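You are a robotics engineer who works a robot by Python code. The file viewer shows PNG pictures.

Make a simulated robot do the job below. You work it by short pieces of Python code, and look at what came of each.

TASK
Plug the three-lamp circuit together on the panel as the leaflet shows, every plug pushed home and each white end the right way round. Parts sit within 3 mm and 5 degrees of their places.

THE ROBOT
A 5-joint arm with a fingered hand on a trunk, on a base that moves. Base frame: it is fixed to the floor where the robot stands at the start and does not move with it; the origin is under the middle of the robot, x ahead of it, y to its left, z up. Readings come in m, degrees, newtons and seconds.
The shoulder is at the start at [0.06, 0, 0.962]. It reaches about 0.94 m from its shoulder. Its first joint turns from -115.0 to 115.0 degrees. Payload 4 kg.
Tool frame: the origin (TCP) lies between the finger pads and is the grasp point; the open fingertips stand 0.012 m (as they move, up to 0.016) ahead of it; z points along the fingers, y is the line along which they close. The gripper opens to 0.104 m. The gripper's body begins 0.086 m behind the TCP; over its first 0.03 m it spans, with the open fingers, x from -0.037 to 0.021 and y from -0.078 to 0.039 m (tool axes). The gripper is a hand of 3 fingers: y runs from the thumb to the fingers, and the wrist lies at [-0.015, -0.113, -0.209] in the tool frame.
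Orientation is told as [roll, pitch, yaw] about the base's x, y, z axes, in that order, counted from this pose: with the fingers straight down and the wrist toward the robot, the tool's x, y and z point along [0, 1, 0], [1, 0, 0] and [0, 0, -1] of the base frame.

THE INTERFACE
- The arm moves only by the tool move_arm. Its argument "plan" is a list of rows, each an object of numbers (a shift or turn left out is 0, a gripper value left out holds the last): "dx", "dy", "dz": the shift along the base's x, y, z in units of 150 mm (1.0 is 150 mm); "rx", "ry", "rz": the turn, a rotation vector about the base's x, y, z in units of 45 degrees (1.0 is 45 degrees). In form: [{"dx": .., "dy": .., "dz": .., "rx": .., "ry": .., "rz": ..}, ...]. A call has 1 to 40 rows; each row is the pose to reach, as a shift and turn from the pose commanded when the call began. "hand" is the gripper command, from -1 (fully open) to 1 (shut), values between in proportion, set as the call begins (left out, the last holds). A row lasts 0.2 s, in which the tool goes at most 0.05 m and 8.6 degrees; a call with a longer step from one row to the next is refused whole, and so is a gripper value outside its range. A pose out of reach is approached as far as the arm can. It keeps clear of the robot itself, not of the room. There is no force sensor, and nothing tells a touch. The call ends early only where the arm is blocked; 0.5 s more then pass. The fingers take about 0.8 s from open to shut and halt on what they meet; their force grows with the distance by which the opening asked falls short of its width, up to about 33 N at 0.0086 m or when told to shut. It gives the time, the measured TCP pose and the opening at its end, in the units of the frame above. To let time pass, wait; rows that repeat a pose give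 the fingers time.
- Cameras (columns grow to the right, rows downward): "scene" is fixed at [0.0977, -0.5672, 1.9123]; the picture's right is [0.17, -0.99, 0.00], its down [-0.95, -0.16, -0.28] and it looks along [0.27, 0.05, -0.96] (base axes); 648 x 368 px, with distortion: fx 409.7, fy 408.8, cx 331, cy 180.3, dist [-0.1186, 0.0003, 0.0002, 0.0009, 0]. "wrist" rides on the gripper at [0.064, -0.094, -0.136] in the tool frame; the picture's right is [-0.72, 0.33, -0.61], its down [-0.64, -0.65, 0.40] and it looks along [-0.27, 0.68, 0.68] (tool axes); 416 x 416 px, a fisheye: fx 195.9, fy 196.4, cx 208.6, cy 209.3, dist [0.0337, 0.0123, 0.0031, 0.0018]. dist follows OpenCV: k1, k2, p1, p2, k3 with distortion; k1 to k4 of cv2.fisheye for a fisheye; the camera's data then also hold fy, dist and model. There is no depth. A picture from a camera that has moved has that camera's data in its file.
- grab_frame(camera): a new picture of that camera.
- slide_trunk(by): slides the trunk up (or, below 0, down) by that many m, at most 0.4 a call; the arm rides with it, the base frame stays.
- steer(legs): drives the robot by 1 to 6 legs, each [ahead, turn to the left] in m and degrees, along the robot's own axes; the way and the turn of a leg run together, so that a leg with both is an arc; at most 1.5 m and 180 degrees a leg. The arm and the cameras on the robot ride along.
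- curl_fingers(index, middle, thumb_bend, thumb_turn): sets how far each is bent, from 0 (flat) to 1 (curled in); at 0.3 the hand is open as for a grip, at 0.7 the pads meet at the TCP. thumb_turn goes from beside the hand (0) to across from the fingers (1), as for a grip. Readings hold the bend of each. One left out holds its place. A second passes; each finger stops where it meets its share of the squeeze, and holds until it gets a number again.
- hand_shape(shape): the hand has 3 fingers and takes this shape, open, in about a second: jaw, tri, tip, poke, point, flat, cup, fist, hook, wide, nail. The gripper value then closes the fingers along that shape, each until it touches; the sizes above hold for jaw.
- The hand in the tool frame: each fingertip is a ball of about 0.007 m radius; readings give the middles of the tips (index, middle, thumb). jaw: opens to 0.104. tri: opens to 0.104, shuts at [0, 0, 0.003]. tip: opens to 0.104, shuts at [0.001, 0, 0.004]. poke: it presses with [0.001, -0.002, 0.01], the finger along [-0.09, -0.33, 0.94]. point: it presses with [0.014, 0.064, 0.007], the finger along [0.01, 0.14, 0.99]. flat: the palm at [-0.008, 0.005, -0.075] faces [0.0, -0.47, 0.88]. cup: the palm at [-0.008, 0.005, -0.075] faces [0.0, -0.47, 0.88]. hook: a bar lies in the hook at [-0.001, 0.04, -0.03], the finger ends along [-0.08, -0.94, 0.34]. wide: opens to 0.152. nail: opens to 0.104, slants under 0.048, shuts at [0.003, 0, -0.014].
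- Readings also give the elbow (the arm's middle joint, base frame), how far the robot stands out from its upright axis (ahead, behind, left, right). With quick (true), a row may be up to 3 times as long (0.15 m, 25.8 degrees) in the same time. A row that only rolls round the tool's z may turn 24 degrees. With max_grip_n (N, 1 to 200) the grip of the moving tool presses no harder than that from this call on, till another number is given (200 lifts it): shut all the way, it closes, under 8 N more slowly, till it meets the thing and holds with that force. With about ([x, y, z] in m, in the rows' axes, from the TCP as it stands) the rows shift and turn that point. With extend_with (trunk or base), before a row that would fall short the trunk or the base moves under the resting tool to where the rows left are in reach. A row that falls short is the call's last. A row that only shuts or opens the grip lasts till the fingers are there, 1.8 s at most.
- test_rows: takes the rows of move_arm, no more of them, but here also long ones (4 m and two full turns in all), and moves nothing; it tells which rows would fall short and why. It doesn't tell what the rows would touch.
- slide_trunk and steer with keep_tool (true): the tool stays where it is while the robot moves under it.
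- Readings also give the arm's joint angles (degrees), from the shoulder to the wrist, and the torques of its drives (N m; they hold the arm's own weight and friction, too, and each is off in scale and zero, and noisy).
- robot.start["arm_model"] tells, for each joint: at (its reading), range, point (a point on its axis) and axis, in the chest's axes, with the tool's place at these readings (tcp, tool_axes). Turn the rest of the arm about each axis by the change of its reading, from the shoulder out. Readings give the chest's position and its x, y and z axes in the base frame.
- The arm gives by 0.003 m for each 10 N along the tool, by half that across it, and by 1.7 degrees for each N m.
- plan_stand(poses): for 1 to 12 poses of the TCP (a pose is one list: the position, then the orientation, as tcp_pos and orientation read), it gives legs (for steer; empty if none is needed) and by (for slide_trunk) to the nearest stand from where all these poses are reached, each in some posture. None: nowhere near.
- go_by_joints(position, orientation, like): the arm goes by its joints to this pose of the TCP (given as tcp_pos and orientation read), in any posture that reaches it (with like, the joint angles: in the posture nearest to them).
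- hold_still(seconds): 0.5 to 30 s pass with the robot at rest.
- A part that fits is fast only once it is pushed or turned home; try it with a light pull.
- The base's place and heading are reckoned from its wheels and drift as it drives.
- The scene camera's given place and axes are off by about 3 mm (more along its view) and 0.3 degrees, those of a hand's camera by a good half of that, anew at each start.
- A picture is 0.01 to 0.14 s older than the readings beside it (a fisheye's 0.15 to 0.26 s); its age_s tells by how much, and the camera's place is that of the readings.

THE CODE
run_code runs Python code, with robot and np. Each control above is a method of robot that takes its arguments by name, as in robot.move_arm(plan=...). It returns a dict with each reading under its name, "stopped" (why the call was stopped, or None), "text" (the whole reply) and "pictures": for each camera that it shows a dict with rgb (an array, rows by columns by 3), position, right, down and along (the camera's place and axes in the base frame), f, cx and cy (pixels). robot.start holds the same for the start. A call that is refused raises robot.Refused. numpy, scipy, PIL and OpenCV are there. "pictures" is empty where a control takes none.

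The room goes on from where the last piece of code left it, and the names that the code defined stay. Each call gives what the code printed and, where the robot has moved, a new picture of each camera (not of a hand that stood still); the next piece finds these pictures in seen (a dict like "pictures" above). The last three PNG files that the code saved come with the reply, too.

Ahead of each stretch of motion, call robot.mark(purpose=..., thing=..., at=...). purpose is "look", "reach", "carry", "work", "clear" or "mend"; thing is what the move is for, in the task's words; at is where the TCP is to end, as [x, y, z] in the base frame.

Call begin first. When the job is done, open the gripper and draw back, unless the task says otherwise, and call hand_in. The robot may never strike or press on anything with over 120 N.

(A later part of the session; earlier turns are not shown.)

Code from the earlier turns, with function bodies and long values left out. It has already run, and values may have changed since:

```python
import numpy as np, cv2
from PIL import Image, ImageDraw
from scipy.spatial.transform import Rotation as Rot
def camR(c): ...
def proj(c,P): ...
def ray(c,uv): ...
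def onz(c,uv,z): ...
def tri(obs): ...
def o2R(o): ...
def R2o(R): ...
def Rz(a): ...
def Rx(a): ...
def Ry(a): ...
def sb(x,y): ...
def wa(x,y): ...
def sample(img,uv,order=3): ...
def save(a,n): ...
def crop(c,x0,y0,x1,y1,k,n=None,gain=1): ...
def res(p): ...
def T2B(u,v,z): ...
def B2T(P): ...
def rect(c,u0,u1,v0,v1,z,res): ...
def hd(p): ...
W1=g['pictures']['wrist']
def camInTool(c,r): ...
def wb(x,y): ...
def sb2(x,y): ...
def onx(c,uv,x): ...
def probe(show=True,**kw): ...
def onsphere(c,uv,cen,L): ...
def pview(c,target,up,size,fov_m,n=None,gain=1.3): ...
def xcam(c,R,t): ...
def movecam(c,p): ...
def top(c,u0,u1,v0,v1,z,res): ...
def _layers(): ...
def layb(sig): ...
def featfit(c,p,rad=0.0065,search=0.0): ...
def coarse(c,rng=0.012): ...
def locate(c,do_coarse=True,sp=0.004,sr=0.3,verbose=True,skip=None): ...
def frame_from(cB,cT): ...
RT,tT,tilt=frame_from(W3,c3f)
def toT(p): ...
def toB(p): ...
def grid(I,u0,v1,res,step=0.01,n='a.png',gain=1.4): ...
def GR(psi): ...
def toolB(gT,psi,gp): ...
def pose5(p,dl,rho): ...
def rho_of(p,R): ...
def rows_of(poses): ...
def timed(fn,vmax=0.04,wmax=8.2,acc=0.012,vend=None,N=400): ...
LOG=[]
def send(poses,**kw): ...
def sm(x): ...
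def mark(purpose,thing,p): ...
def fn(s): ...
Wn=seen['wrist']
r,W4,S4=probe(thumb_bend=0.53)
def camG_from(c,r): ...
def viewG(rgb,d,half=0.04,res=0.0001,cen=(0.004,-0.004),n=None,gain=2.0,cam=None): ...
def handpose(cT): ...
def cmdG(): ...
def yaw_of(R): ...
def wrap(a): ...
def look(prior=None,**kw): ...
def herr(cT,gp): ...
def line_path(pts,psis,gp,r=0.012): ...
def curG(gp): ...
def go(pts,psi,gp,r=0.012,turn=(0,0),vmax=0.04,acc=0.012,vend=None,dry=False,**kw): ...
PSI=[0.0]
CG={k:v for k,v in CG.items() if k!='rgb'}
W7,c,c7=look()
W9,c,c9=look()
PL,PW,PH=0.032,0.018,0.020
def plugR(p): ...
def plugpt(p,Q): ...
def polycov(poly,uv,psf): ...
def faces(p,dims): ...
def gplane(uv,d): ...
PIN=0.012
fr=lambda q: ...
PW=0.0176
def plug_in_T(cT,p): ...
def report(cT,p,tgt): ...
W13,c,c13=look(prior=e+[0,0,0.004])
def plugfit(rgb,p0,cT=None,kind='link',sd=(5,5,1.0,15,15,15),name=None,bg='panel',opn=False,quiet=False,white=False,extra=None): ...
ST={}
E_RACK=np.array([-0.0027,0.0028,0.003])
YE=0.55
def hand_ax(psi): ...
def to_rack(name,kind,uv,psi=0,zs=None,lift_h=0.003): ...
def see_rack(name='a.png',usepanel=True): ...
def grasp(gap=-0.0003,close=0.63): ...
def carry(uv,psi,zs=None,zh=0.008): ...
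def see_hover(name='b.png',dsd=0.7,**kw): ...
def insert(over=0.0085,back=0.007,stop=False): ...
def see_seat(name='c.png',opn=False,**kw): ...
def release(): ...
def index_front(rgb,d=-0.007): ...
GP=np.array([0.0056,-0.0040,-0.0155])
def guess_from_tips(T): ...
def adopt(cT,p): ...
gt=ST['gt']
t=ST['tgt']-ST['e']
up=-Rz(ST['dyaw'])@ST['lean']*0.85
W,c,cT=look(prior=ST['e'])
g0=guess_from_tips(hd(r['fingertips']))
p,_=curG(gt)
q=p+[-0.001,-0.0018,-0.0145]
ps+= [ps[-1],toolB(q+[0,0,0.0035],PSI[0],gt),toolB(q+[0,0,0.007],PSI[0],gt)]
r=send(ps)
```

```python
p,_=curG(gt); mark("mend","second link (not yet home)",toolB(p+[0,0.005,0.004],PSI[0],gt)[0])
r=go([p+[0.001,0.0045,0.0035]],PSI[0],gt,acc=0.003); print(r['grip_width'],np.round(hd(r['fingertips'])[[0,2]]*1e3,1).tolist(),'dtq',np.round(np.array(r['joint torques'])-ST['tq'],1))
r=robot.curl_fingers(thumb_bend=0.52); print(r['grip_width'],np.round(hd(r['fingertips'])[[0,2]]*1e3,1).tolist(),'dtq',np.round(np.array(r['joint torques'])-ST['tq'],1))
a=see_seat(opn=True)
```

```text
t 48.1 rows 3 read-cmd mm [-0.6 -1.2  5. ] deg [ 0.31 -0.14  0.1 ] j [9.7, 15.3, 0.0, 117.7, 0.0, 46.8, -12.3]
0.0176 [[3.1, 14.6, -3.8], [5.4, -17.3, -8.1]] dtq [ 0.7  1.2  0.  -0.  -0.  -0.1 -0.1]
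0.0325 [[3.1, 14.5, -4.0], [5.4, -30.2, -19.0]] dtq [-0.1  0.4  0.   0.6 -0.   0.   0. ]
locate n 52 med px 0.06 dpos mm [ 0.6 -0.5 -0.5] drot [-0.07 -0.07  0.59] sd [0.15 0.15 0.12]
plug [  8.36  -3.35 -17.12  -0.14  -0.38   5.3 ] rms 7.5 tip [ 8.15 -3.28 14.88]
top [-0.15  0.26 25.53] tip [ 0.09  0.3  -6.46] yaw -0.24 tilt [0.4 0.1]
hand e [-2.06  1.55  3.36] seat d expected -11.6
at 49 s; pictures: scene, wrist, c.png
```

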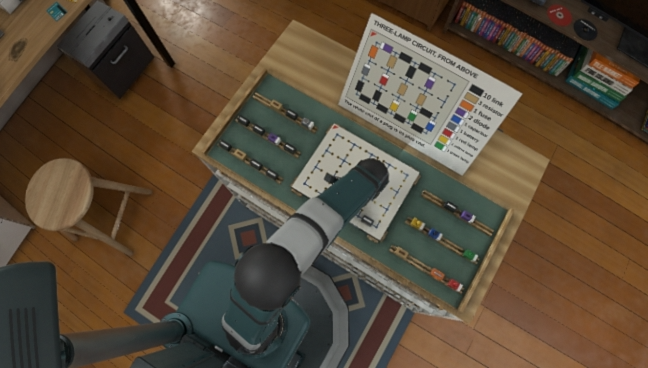

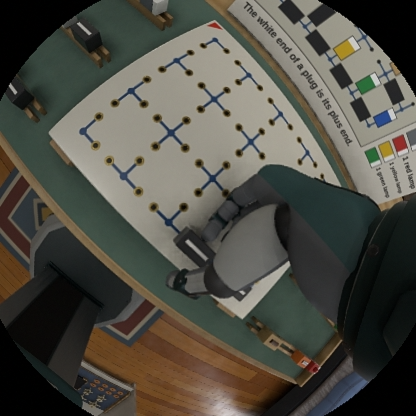

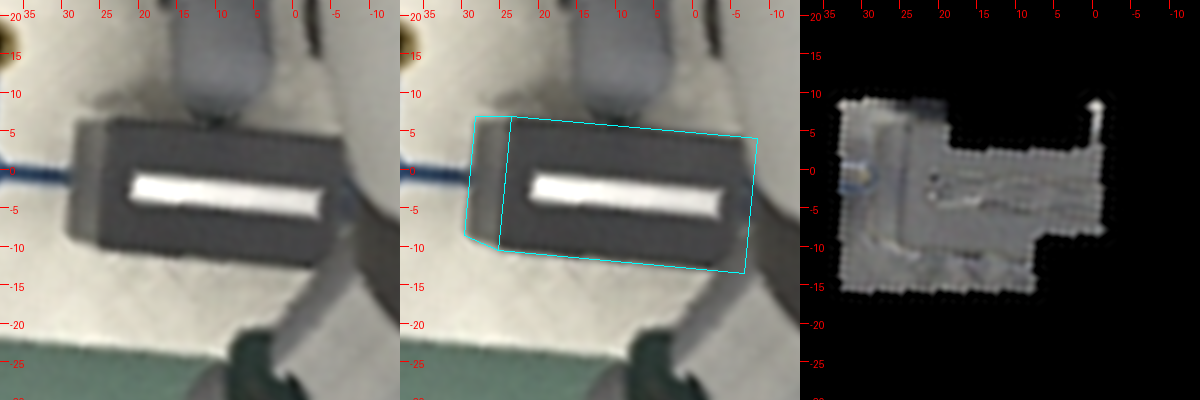

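```python
ims=[viewG(a['rgb'],d,half=0.033,res=0.00014,cen=(0.005,0.022),gain=2.2) for a,d in((W1,-0.0076),(W4,-0.0095),(Wn,-0.0048))]
ims+=[viewG(a['rgb'],d,half=0.033,res=0.00014,cen=(0.005,0.022),gain=1.7) for a,d in((W9,-0.0053),(W13,-0.0088),(ST['Ws'],-0.004))]
w=ims[0].width; J=Image.new('RGB',(w*3,w*2))
for i,a in enumerate(ims): J.paste(a,((i%3)*w,(i//3)*w))
J.save('a.png')
S=seen['scene']; crop(S,320,150,400,230,12,'b.png',1.5)
```

```text
at 49 s; pictures: a.png, b.png
```

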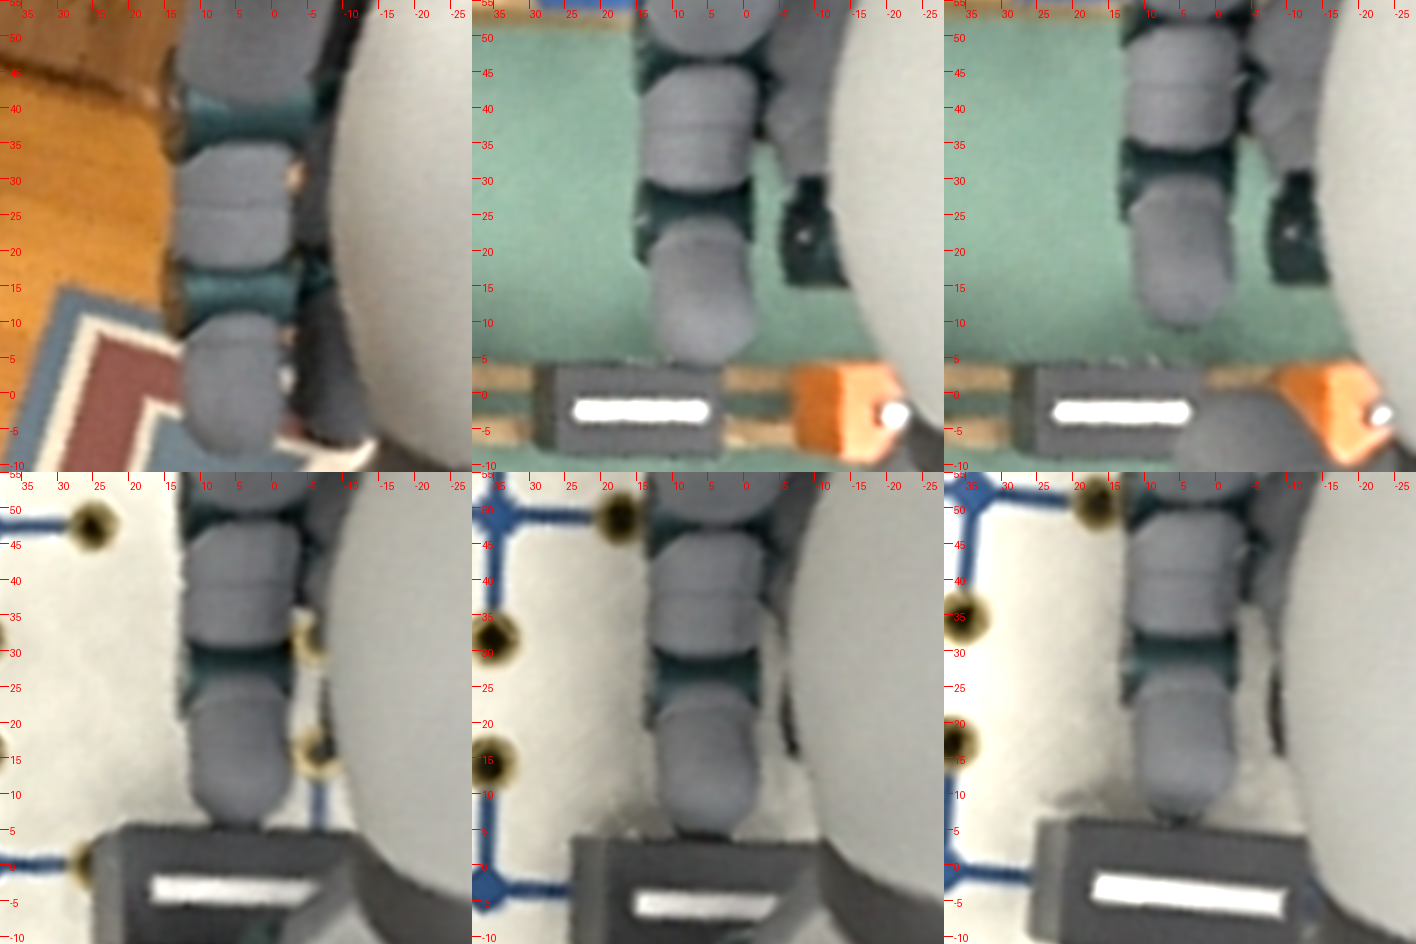

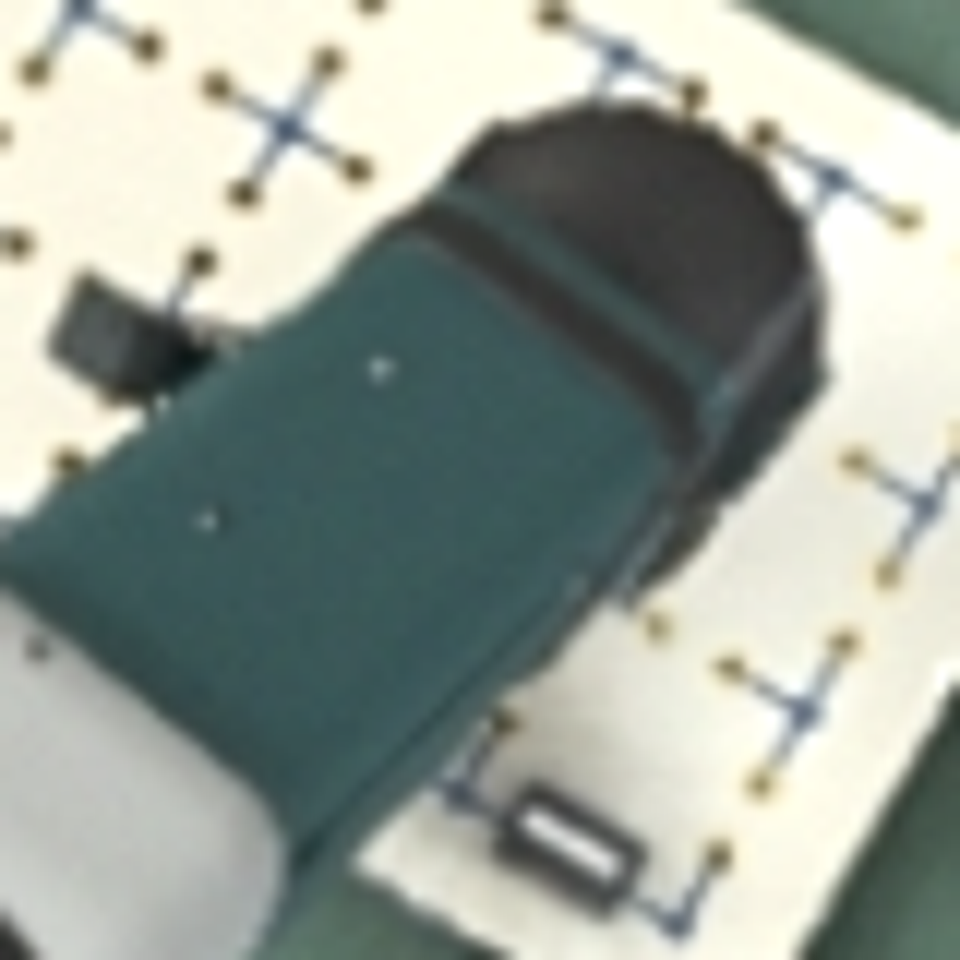

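```python
KP=np.array([0.006,0.028,0.009])
e=np.array([-0.0024,0.0015,0.0033]); X,Hh=hand_ax(0)
p,_=curG(KP); t=ST['tgt']-e
mark("work","second link (press home)",toolB(t+[0,0,0.016],0,KP)[0])
a=p+Hh*0.0025+[0,0,0.004]
r=go([a,[a[0],a[1],t[2]+0.033],t+[0,0,0.033],t+[0,0,0.0245],t+Hh*0.001+[0,0,0.021]],-YE,KP,r=[0.002,0.008,0.006,0.001],turn=(0.02,0.012),acc=0.005,vend=lambda rem,m:0.003+0.5*rem)
print(np.round(hd(r['fingertips'])[[0,2]]*1e3,1).tolist(),'dtq',np.round(np.array(r['joint torques'])-ST['tq'],1))
W,c,cT=look(prior=e); ee=herr(cT,KP); print(ee[0]*1e3,ee[1])
viewG(W['rgb'],0.008,half=0.035,res=0.00007,cen=(0.008,0.022),gain=1.6,n='a.png')
R,t_=handpose(cT); print('KP in T',(R@KP+t_-ST['tgt'])*1e3)
```

```text
t 51.5 rows 9 read-cmd mm [-1.1  2.5  4.3] deg [ 0.6  -0.09  0.06] j [10.6, 8.6, 0.0, 122.5, 0.0, 48.4, -8.1]
[[4.6, 13.9, -6.4], [3.9, -28.0, -17.2]] dtq [-0.3  3.8 -0.1  2.2  0.   0.  -0. ]
locate n 58 med px 0.06 dpos mm [-0.3 -0.3  2. ] drot [ 0.39 -0.15  0.58] sd [0.16 0.18 0.16]
[-2.423   2.9904  5.5531] [ 0.3867 -0.1517  0.5768]
KP in T [-0.023   2.4904 23.2531]
at 51 s; pictures: scene, wrist, a.png
```

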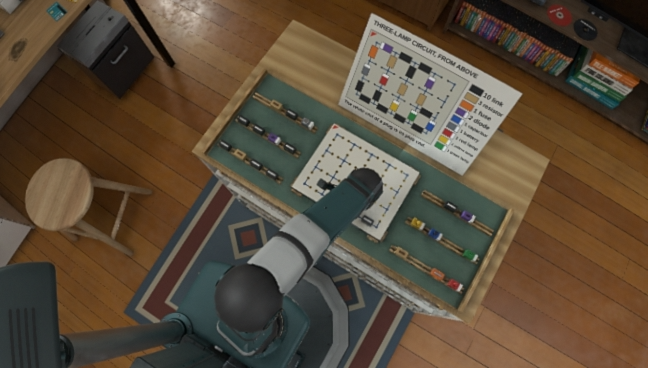

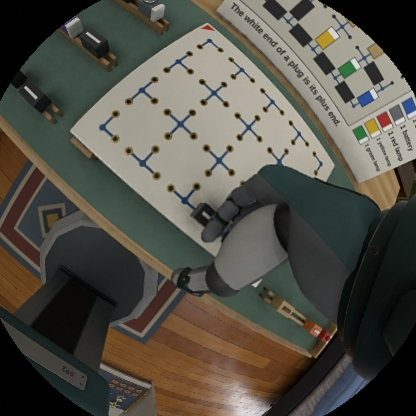

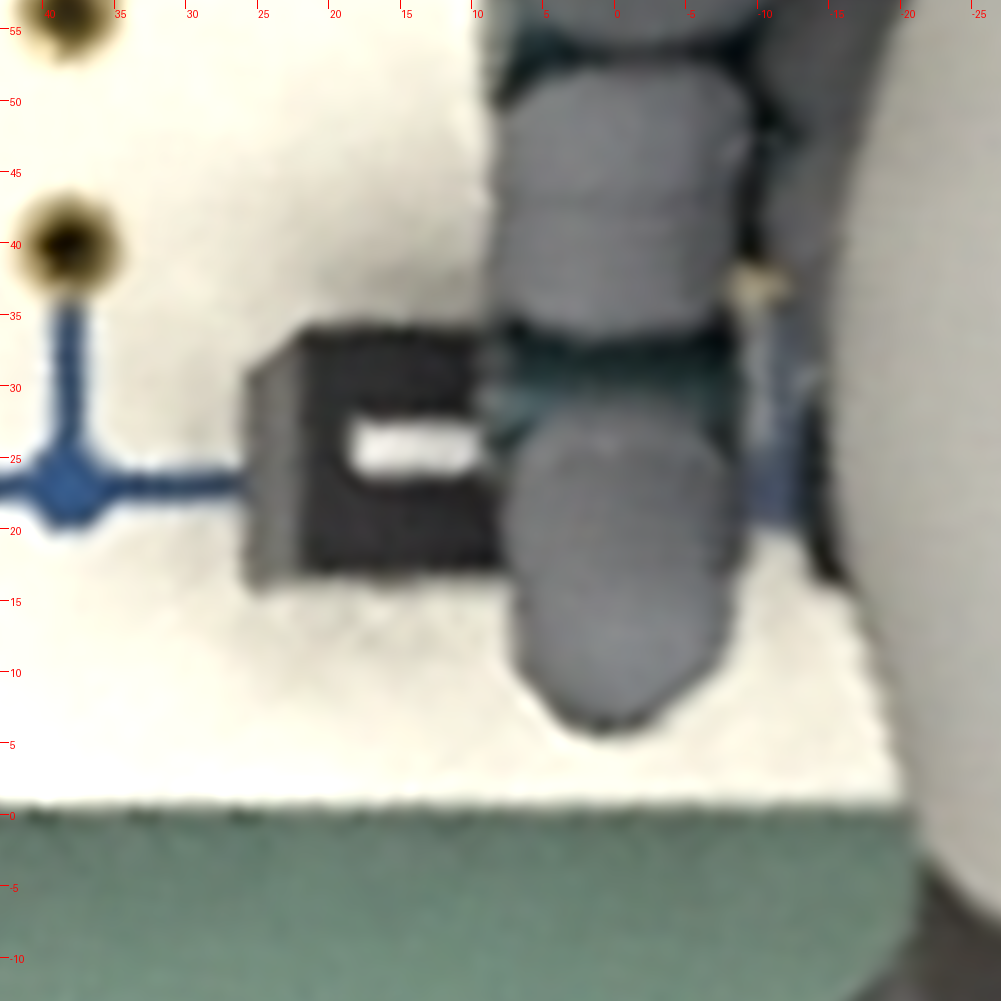

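```python
_yy,_xx=np.mgrid[185:290,160:245]; PUV=np.stack([_xx.ravel(),_yy.ravel()],-1).astype(float)
def see_press(name='c.png',kp=None,d0=None,**kw):
    W,c,cT=look(prior=np.array([-0.0024,0.002,0.006])); ST['Wp']=W; ST['cp']=cT
    R,t=handpose(cT); g=R.T@(ST['tgt']+[0,0,0.021]-t)*1e3; rv=np.degrees(Rot.from_matrix(R.T@GR(ST['psi1'])).as_rotvec())
    p=plugfit(W['rgb'],np.r_[g,rv],cT,kind=ST['kind'],sd=(5,5,6,10,10,10),opn=True,white=(ST['psi0']==180),**kw)
    a,b,y=report(cT,p,ST['tgt']); ee=herr(cT,KP); kz=(R@KP+t-ST['tgt'])*1e3
    # height if the pins are centred: slide along the line of sight of the end face
    X=GR(ST['psi1'])[:,0]; off=((a+b)/2-ST['tgt'])@X*1e3; sl=(CG['position'][0]*1e3-p[0]-16)/(p[2]+10-CG['position'][2]*1e3)
    print('hand e',np.round(ee[0]*1e3,1),np.round(ee[1],2),'KP',np.round(kz,1),'top z by parallax %.1f'%(a[2]*1e3-off/sl))
    if name:
        J=viewG(W['rgb'],p[2]*1e-3,half=0.028,res=0.00012,cen=(0.010,0.024),gain=1.5); D=ImageDraw.Draw(J)
        for k,(poly,vis) in faces(p,(PL,PW,PH)).items():
            if vis:
                q=gplane(poly,p[2]*1e-3); xy=[((0.038-a_[0])/0.00012,(0.052-a_[1])/0.00012) for a_ in q]; D.line(xy+xy[:1],fill='cyan')
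        J.save(name)
    return a-ST['tgt']
a=see_press('a.png')
p,_=curG(KP)
r=go([p+[0,-0.0005,-0.008]],PSI[0],KP,acc=0.003)
print(np.round(hd(r['fingertips'])[[0,2]]*1e3,1).tolist(),'dtq',np.round(np.array(r['joint torques'])-ST['tq'],1))
a=see_press('b.png')
```

```text
locate n 58 med px 0.06 dpos mm [-0.3 -0.8 -0.8] drot [ 0.39 -0.15  0.58] sd [0.16 0.18 0.16]
plug [ 5.72 25.73  8.62 -0.16 -0.4  -0.27] rms 5.4 tip [ 5.49 25.82 40.62]
top [ 0.26  0.22 23.62] tip [ 0.57  0.53 -8.38] yaw 0.30 tilt [0.6 0.6]
hand e [-2.4  3.   5.6] [ 0.39 -0.15  0.58] KP [-0.   2.5 23.3] top z by parallax 25.4
t 52.8 rows 4 read-cmd mm [-1.2  2.5  6.1] deg [ 1.   -0.17  0.02] j [10.6, 9.1, 0.0, 123.1, 0.0, 46.9, -8.1]
[[3.7, 13.4, -8.8], [3.9, -28.0, -17.2]] dtq [-0.   6.3  0.1  4.6 -0.   0.8 -0.1]
locate n 58 med px 0.07 dpos mm [ 0.1 -0.3  0.2] drot [ 0.86 -0.21  0.52] sd [0.16 0.16 0.16]
plug [ 6.33 23.61  5.8  -0.73  0.28  0.58] rms 5.9 tip [ 6.49 24.02 37.8 ]
top [ 0.2  -0.6  19.63] tip [  0.16   0.29 -12.36] yaw -0.60 tilt [-0.1  1.6]
hand e [-1.9  4.8  6.8] [ 0.86 -0.21  0.52] KP [ 0.5  3.8 16.5] top z by parallax 20.4
at 53 s; pictures: scene, wrist, a.png, b.png
```

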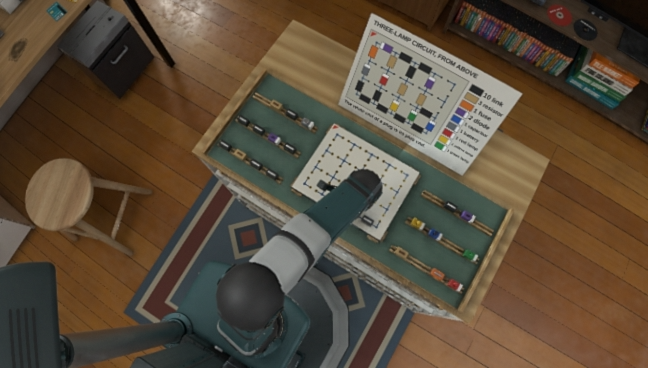

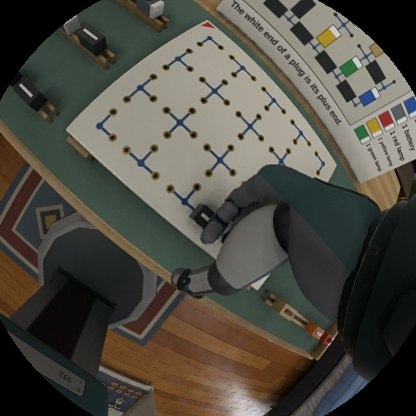

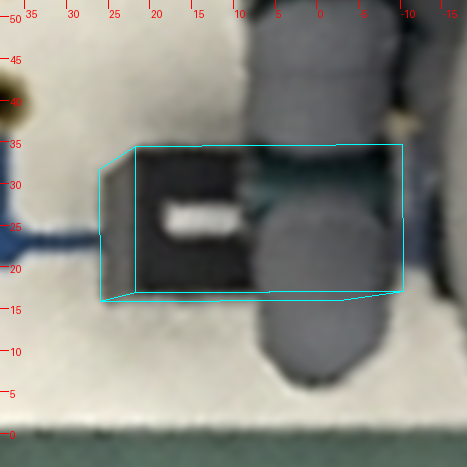

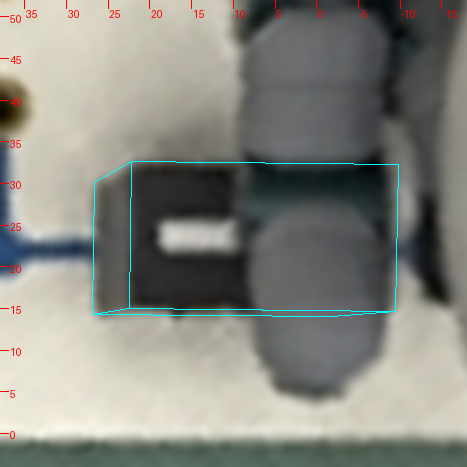

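```python
r=robot.curl_fingers(thumb_bend=0.51); print(np.round(hd(r['fingertips'])[[0,2]]*1e3,1).tolist(),'dtq',np.round(np.array(r['joint torques'])-ST['tq'],1))
ZSAFE=0.058
def to_rack(name,kind,uv,psi=0,zs=None,**kw):
    ST.clear(); ST.update(name=name,kind=kind,src=np.array([uv[0]*1e-3,uv[1]*1e-3,0.008]),psi0=psi)
    p,_=curG(GP); zs=zs or ZSAFE
    t=ST['src']-E_RACK+hand_ax(psi)[1]*0.0025
    hov=t+[0,0,0.030 if kind in('link','res','diode','fuse') else 0.034]
    mark("reach",name,toolB(t,psi,GP)[0])
    r=go([[p[0],p[1],max(zs,p[2]+0.022)],[t[0],t[1],zs],hov],psi-YE,GP,r=[0.012,0.015],turn=(0.015,0.005),**kw)
    ST['tips0']=hd(r['fingertips']); print('tips',np.round(ST['tips0'][[0,2]]*1e3,1).tolist())
    return r
r=to_rack("third link","link",(-205,-110),zs=0.065,max_grip_n=7)
p=see_rack()
print(index_front(ST['Wr']['rgb']))
```

```text
[[4.0, 13.3, -9.6], [3.8, -31.2, -20.0]] dtq [-0.7  6.1  0.1  4.5 -0.   1.  -0.1]
t 56.4 rows 11 read-cmd mm [ 0.  -1.3  3.5] deg [0.1  0.16 0.08] j [-22.8, 15.1, 0.0, 115.1, 0.0, 49.7, 25.2]
tips [[4.8, 14.0, -9.0], [3.7, -42.2, -26.6]]
locate: few features 0
plug [ 5.59 -8.53 13.82  0.08  0.4   0.44] rms 24.8 tip [ 5.81 -8.58 45.82]
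plug minus expected [-0.05 -2.09 -0.68  0.08  0.4   0.44]
e by plug [-2.67  4.83  2.32]
(np.float64(0.0022000000000000014), array([6.1, 6. , 7.7, 2.6, 2.5, 2.2, 6.6]))
at 56 s; pictures: scene, wrist, a.png
```

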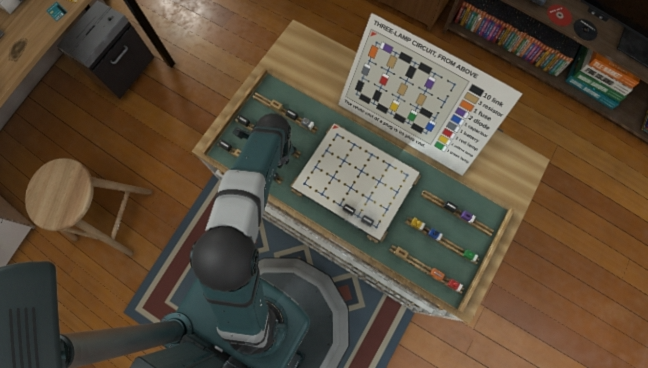

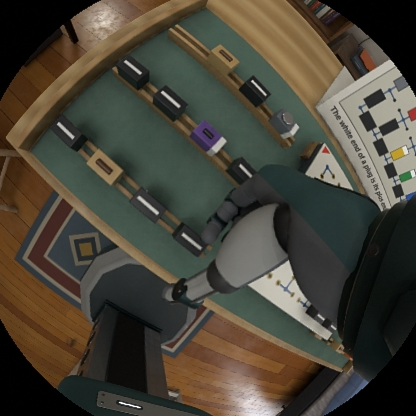

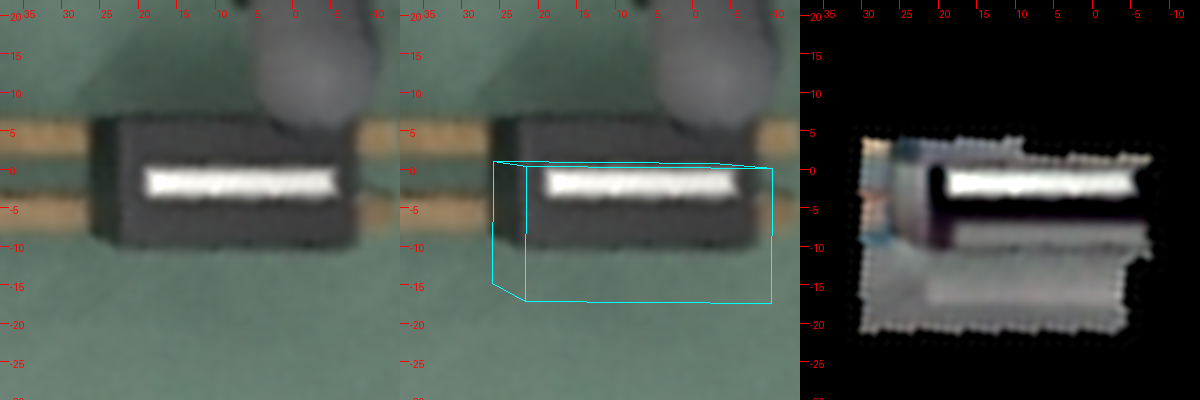

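```python
e0=np.array([-0.0035,0.0007,0.0032])
RT_old,tT_old=RT.copy(),tT.copy()
RT=RT_old@Rz(-0.55); tT=tT_old-RT@e0; PSI[0]+=0.55; YE=0.0
E_RACK=np.zeros(3); E_PAN=np.zeros(3)
src=open('lib8.py').read()
a=src.index('def plugfit'); b=src.index('FIT={}')
pf=src[a:b].replace("extra=None):","extra=None,wide=1.5):")
pf=pf.replace("    for it in range(3):\n","    for it in range(4):\n")
pf=pf.replace("m=hm&(xr<24.5)&(np.abs(hr)<12.5+(1.5 if it==0 else 0))&(xr>-13)","m=hm&(xr<24.5+(wide if it==0 else 0))&(np.abs(hr)<12.5+(wide if it==0 else 0))&(xr>-13)")
pf=pf.replace("starts=[p] if it else [p+[a,b,0,0,0,0] for a in(-1.5,0,1.5) for b in(-1.5,0,1.5)]","starts=[p] if it else [p+[a,b,0,0,0,0] for a in np.arange(-min(wide,3),min(wide,3)+.1,1.5) for b in np.arange(-wide,wide+.1,0.75)]")
open('lib9.py','w').write(pf); exec(pf)
def see_rack(name='a.png'):
    W=robot.grab_frame(camera='wrist')['pictures']['wrist']; R,t=cmdG(); cT=None
    c=xcam(dict(CG,rgb=W['rgb']),R.T,-R.T@t)
    if (ST['src'][0]>0)==(ST['psi0']==0):
        cT=locate(c,do_coarse=False,sp=0.002,sr=0.15)
        if cT is not None and cT['nf']>=10: R,t=handpose(cT); print('e by panel',np.round(herr(cT,GP)[0]*1e3,2))
        else: cT=None
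    g=R.T@(ST['src']-t)*1e3; rv=np.degrees(Rot.from_matrix(R.T@GR(ST['psi0'])).as_rotvec())
    p=plugfit(W['rgb'],np.r_[g,rv],kind=ST['kind'],bg='rail',opn=True,sd=(8,8,0.3,0.3,0.3,1.0),name=name,white=(ST['psi0']==180),wide=3)
    print('plug minus expected',np.round(p-np.r_[g,rv],2))
    Rc,tc=cmdG(); ST['srcC']=Rc@(p[:3]*1e-3)+tc; ST['Wr']=W; ST['cr']=cT; ST['pr']=p
    print('e by plug',np.round((ST['src']-ST['srcC'])*1e3,2))
    return p
p=see_rack()
viewG(ST['Wr']['rgb'],-0.009,half=0.04,res=0.0001,cen=(0.005,-0.01),gain=2,n='b.png');
print(LOG[-1][2]['bend'])
```

```text
plug [ 6.27 -1.76 14.93 -0.03 -0.05  0.15] rms 4.9 tip [ 6.24 -1.74 46.93]
plug minus expected [ 0.4   0.71  0.23 -0.03 -0.05  0.15]
e by plug [ 0.4  -0.71  0.23]
[0.76, 0.93, 0.33, 0.99]
at 56 s; pictures: a.png, b.png
```

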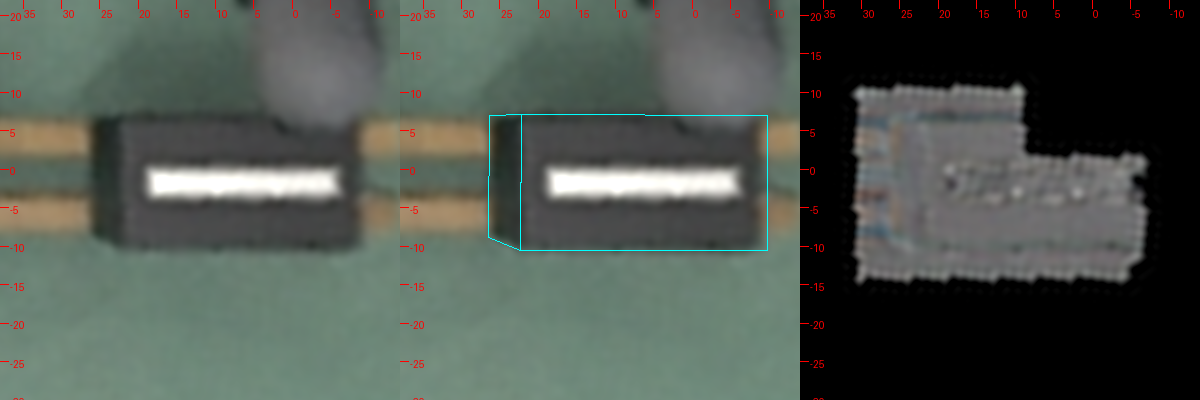

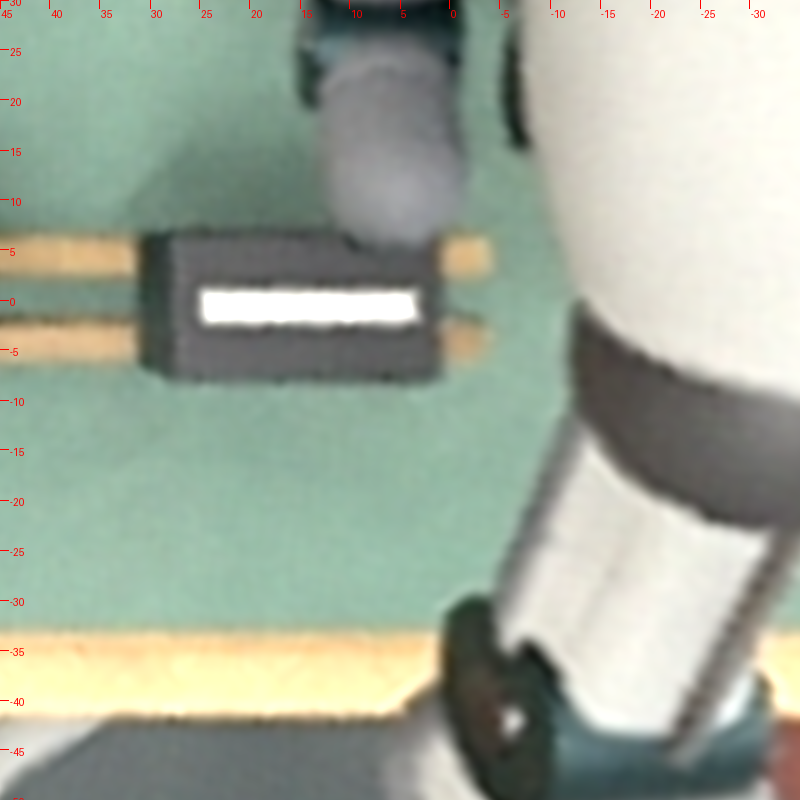

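```python
GP=np.array([0.0056,-0.0040,-0.0165])
def see_hover(name='b.png',dsd=0.6,**kw):
    W,c,cT=look(do_coarse=True); ST['Wh']=W; ST['ch']=cT
    g0=guess_from_tips(ST['tips']); g0[2]=ST.get('dexp',g0[2]); g0[5]=1.0; print('guess',np.round(g0,1))
    p=plugfit(W['rgb'],g0,cT,kind=ST['kind'],sd=(8,8,dsd,20,10,10),name=name,white=(ST['psi0']==180),wide=2.25,**kw)
    adopt(cT,p); print('e',np.round(ST['e']*1e3,2),'dyaw %.2f'%ST['dyaw'])
    return p
r=grasp(close=0.62); print(r['bend'])
```

```text
t 57.8 rows 5 read-cmd mm [1.1 0.9 4.6] deg [0.2  0.08 0.14] j [-22.6, 19.0, 0.0, 115.9, 0.0, 44.9, 25.1]
grip 0.0341 [[4.8, 14.0, -9.0], [0.8, -34.6, -19.1]]
[0.76, 0.93, 0.34, 0.99]
at 59 s; pictures: scene, wrist
```

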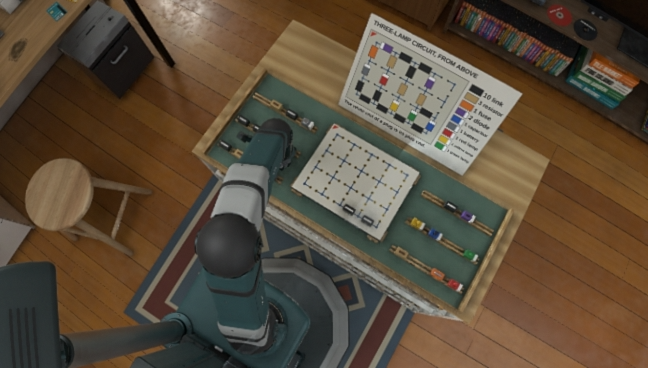

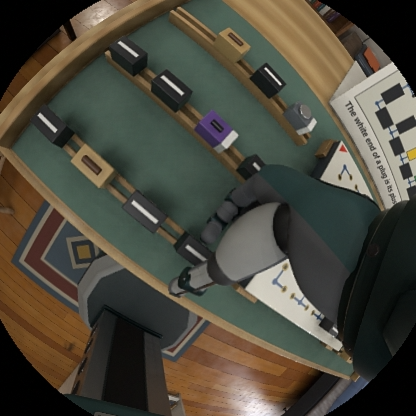

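```python
r=robot.hold_still(seconds=1.0); print(r['clock'],r['bend'],r['grip_width'],np.round(hd(r['fingertips'])[[0,2]]*1e3,1).tolist())
Wg=robot.grab_frame(camera='wrist')['pictures']['wrist']
plugfit(Wg['rgb'],[5.6,-4,-16,0,0,0],bg='rail',sd=(5,5,0.7,10,10,10),name='c.png')
```

```text
60.1 [0.76, 0.93, 0.36, 0.99] 0.0275 [[4.8, 14.0, -9.0], [0.4, -28.4, -13.6]]
plug [  5.06  -5.89 -15.85   0.33   0.08   0.21] rms 4.2 tip [ 5.1  -6.07 16.15]
at 60 s; pictures: scene, wrist, c.png
```

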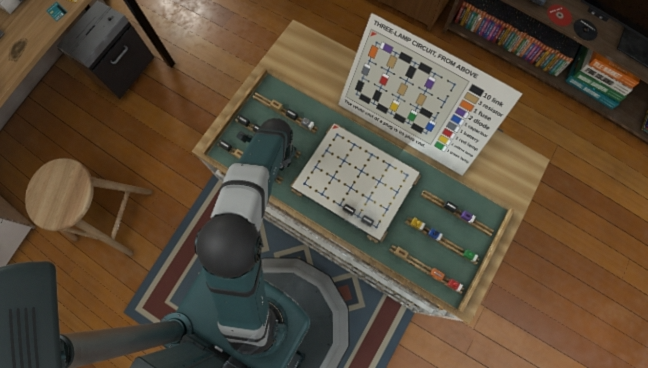

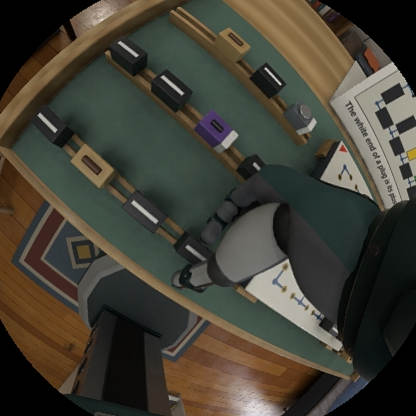

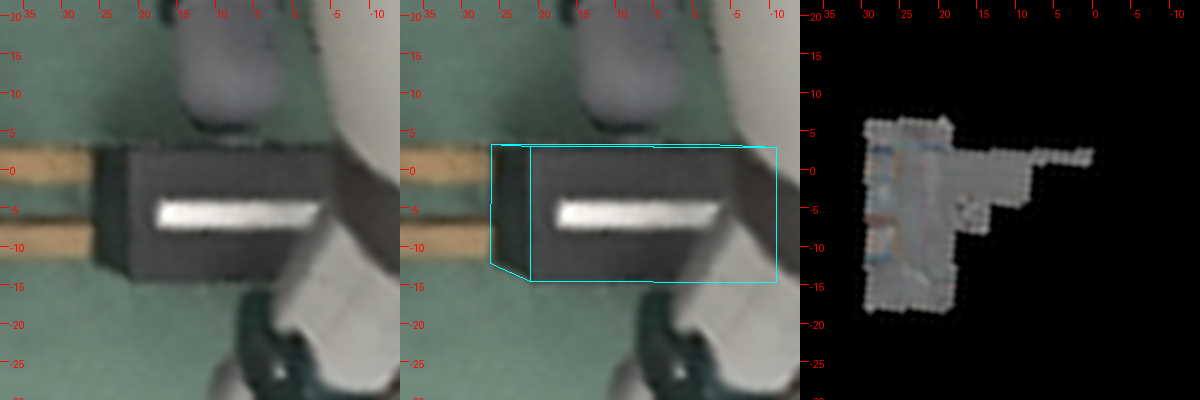

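```python
p,_=curG(GP)
r=go([p+[0.0003,-0.0022,-0.0005]],PSI[0],GP,acc=0.002,max_grip_n=9)
print(r['clock'],r['bend'],r['grip_width'],np.round(hd(r['fingertips'])[[0,2]]*1e3,1).tolist())
Wg=robot.grab_frame(camera='wrist')['pictures']['wrist']
plugfit(Wg['rgb'],[5.6,-4,-16,0,0,0],bg='rail',sd=(5,5,0.7,10,10,10),name='c.png')
```

```text
t 61.2 rows 3 read-cmd mm [-0.8  0.2  5.1] deg [0.2  0.08 0.14] j [-22.8, 18.7, 0.0, 116.5, 0.0, 44.6, 25.2]
61.2 [0.76, 0.93, 0.55, 1.0] 0.0199 [[3.8, 12.6, -7.3], [2.4, -21.1, -10.7]]
plug [  4.97  -4.89 -15.84  -1.07   0.36   0.42] rms 5.5 tip [ 5.16 -4.29 16.15]
at 61 s; pictures: scene, wrist, c.png
```

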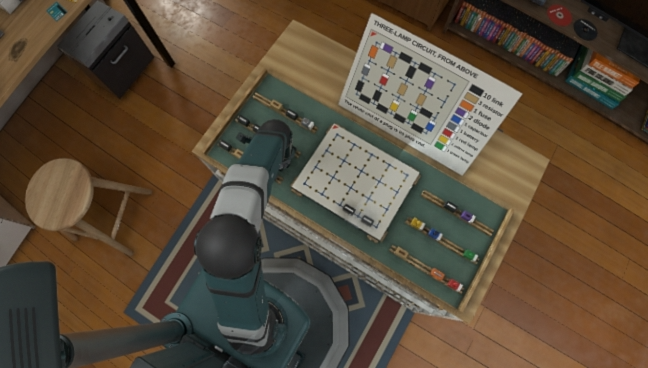

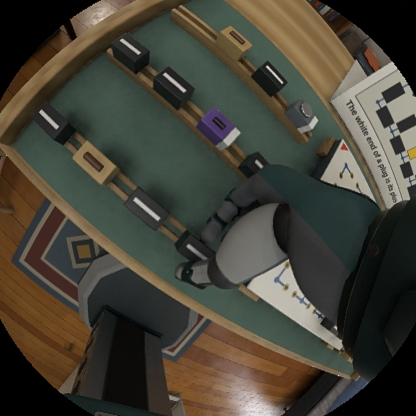

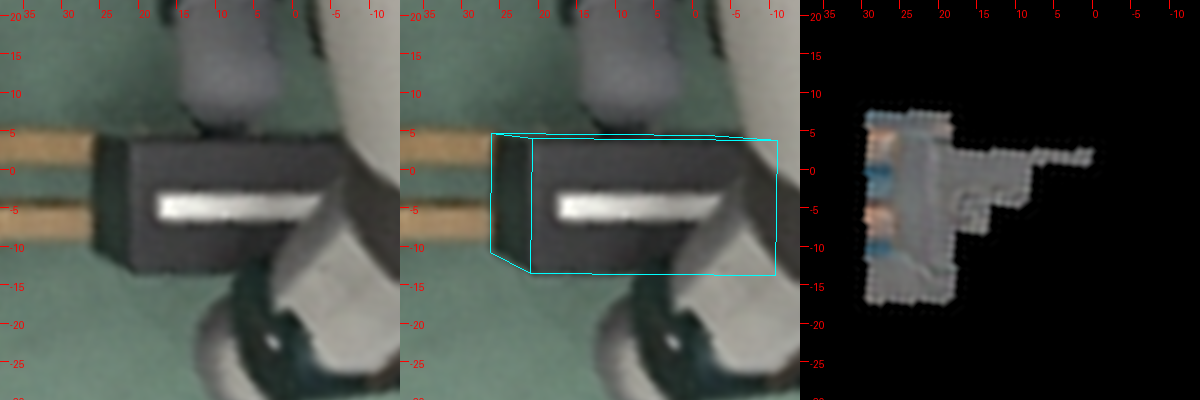

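```python
r=robot.hold_still(seconds=0.5); T=hd(r['fingertips']); print(r['clock'],r['bend'],r['grip_width'],np.round(T[[0,2]]*1e3,1).tolist())
if r['grip_width']<0.0186:
    ST['dexp']=-14.3
    PEXP=np.array([6.0,-3.5,-14.3,5.0,-0.5,1.0])
    r=carry((-28.5,-85.5),0)
    p=see_hover()
```

```text
61.7 [0.76, 0.93, 0.43, 1.0] 0.0193 [[3.8, 12.6, -7.3], [2.4, -21.1, -10.7]]
at 62 s; pictures: scene, wrist
```

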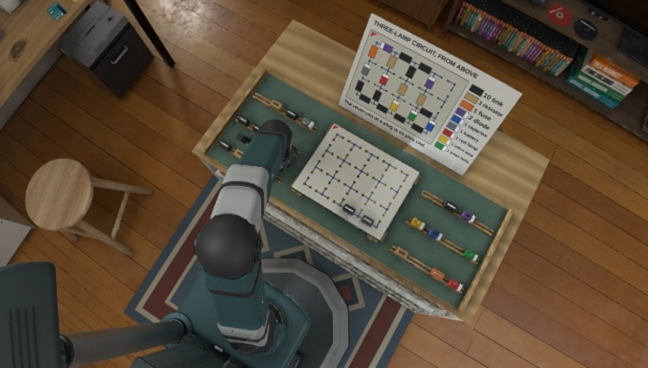

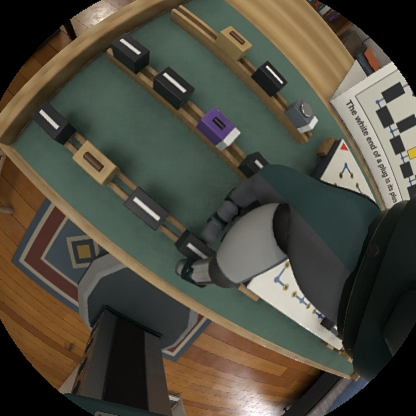

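```python
Wg2=robot.grab_frame(camera='wrist')['pictures']['wrist']
plugfit(Wg2['rgb'],[5.6,-4,-16,0,0,0],bg='rail',sd=(5,5,0.7,10,10,10))
ims=[viewG(a['rgb'],-0.010,half=0.03,res=0.00012,cen=(0.006,-0.003),gain=2.0) for a in(W7,Wg,Wg2)]
w=ims[0].width; J=Image.new('RGB',(w*3,w))
for i,a in enumerate(ims): J.paste(a,(i*w,0))
J.save('a.png'); print(r['text'])
```

```text
plug [  5.14  -3.92 -16.14  -0.36   0.68  -0.14] rms 3.8 tip [ 5.52 -3.72 15.86]
clock: 61.7
tcp_pos: [0.3983, -0.3525, 0.8158]
orientation: [0.1, 36.8, -22.2]
grip_width: 0.0193
shape: fingers
bend: [0.76, 0.93, 0.43, 1.0]
fingertips: [[0.0038, 0.0057, -0.0134], [-0.0094, -0.004, -0.0475], [0.0024, -0.0233, 0.0041]]
joint angles: [-22.8, 18.7, 0.0, 116.5, 0.0, 44.6, 25.2]
joint torques: [0.17, -14.12, -0.19, -5.04, -0.02, -0.03, 0.06]
elbow: [0.1499, -0.3941, 1.2716]
trunk travel left (down, up): [-0.475, 0.515]
robot x, y, heading: [-0.0527, -0.3818, -19.6]
stands out: [0.504, 0.286, 0.326, 0.326]
chest position: [-0.052, -0.3818, 0.9656]
chest axes: [[0.9406, -0.3395, 0.0], [0.3395, 0.9406, -0.0001], [0.0001, 0.0001, 1.0]]
at 62 s; pictures: a.png
```

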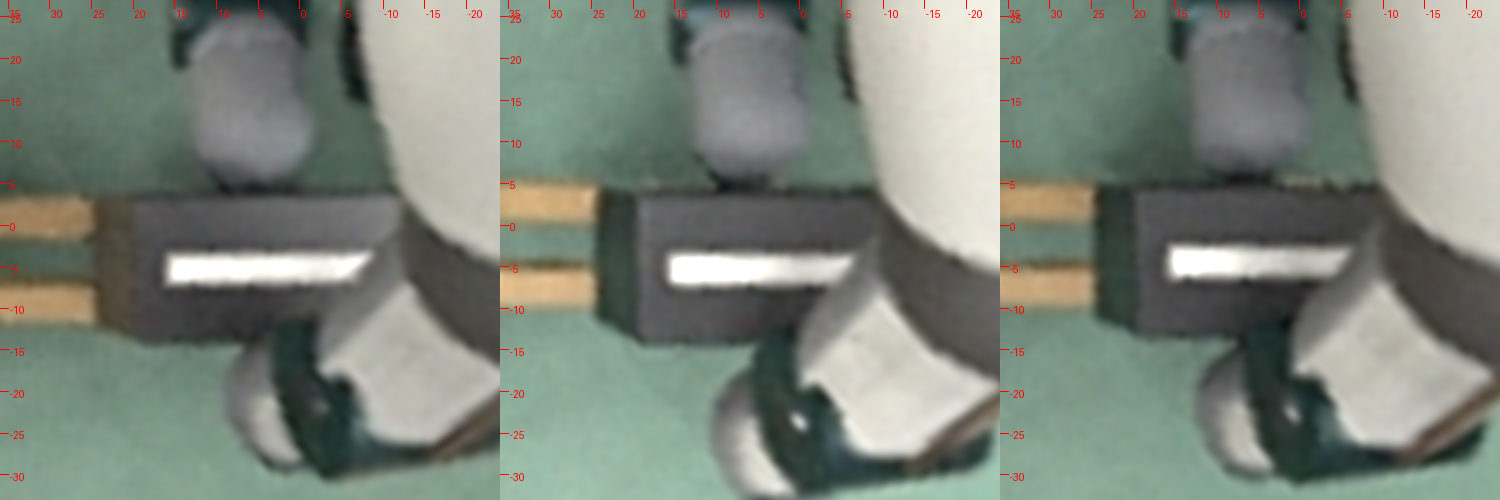

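```python
ST['dexp']=-14.5
PEXP=np.array([6.0,-3.3,-14.5,5.0,-0.5,1.0])
r=carry((-28.5,-85.5),0); print(r['bend'])
p=see_hover()
```

```text
t 64.0 rows 10 read-cmd mm [-0.1 -1.   3.9] deg [ 0.1  0.  -0.1] j [2.0, 13.4, 0.0, 117.2, 0.0, 49.4, -0.3]
carry 0.0183 [[3.8, 12.6, -7.3], [7.5, -20.1, -9.9]] [-0.29, -13.69, -0.17, -5.45, -0.04, -0.07, 0.03]
[0.76, 0.93, 0.44, 1.0]
locate n 38 med px 0.07 dpos mm [-0.9  0.9  3.8] drot [-0.06 -0.09 -0.25] sd [0.21 0.22 0.18]
guess [  7.6  -3.6 -14.5   4.6  -1.    1. ]
plug [  6.88  -2.73 -15.14  11.69   0.63   9.21] rms 5.9 tip [ 7.75 -9.16 16.2 ]
top [-1.89  3.85 44.42] tip [-2.63 -2.62 13.09] yaw -8.51 tilt [ -1.3 -11.7]
e [-0.68  0.48  3.91] dyaw 8.51
at 64 s; pictures: scene, wrist, b.png
```

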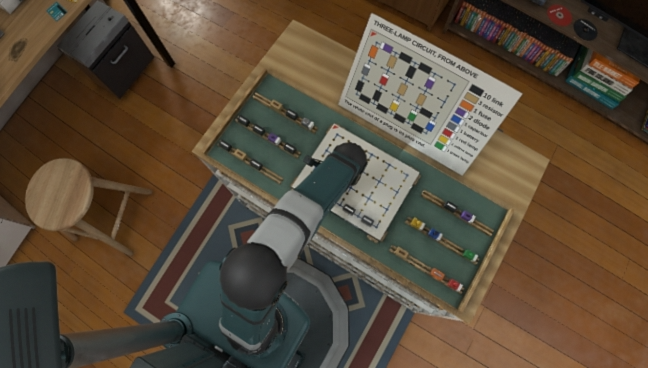

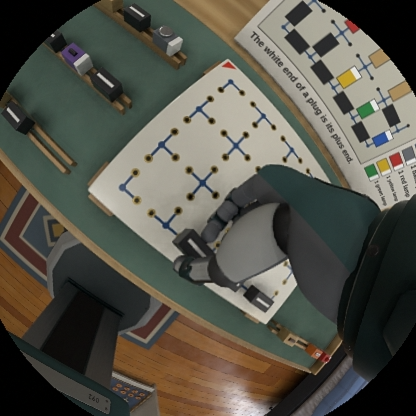

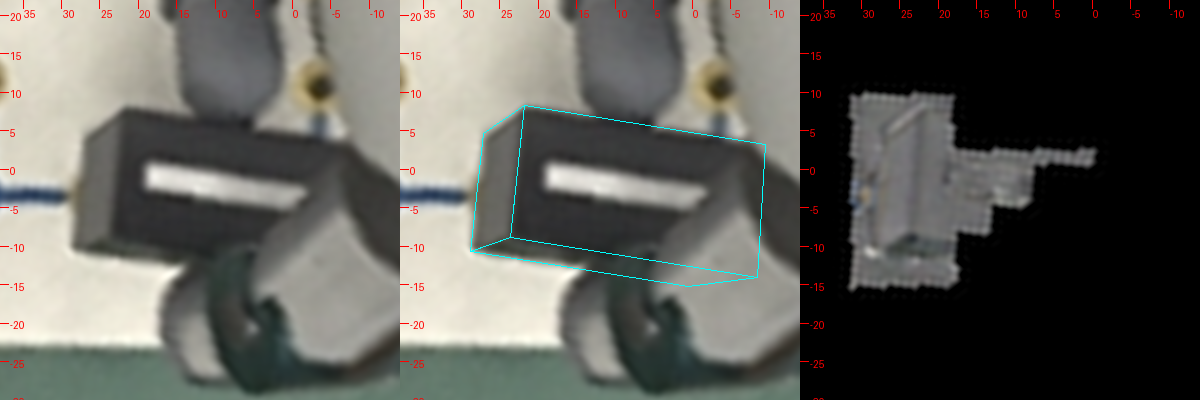

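```python
print(ST['Wh']['age_s'],toT(LOG[-1][2]['tcp_pos']),cmdG()[1],handpose(ST['ch'])[1],tT)
p=see_hover()
print(ST['Wh']['age_s'],handpose(ST['ch'])[1])
```

```text
0.212 [-0.023  -0.0803  0.0293] [-0.0229 -0.0793  0.0254] [-0.0235 -0.0788  0.0293] [ 0.4215 -0.5787  0.8203]
locate n 38 med px 0.06 dpos mm [-0.9  0.9  3.8] drot [-0.05 -0.09 -0.26] sd [0.21 0.22 0.18]
guess [  7.6  -3.6 -14.5   4.6  -1.    1. ]
plug [  6.86  -2.74 -15.09  11.7    0.65   9.26] rms 5.6 tip [ 7.75 -9.17 16.24]
top [-1.87  3.83 44.36] tip [-2.63 -2.64 13.03] yaw -8.56 tilt [ -1.4 -11.7]
e [-0.68  0.48  3.89] dyaw 8.56
0.212 [-0.0235 -0.0789  0.0293]
at 64 s; pictures: b.png
```

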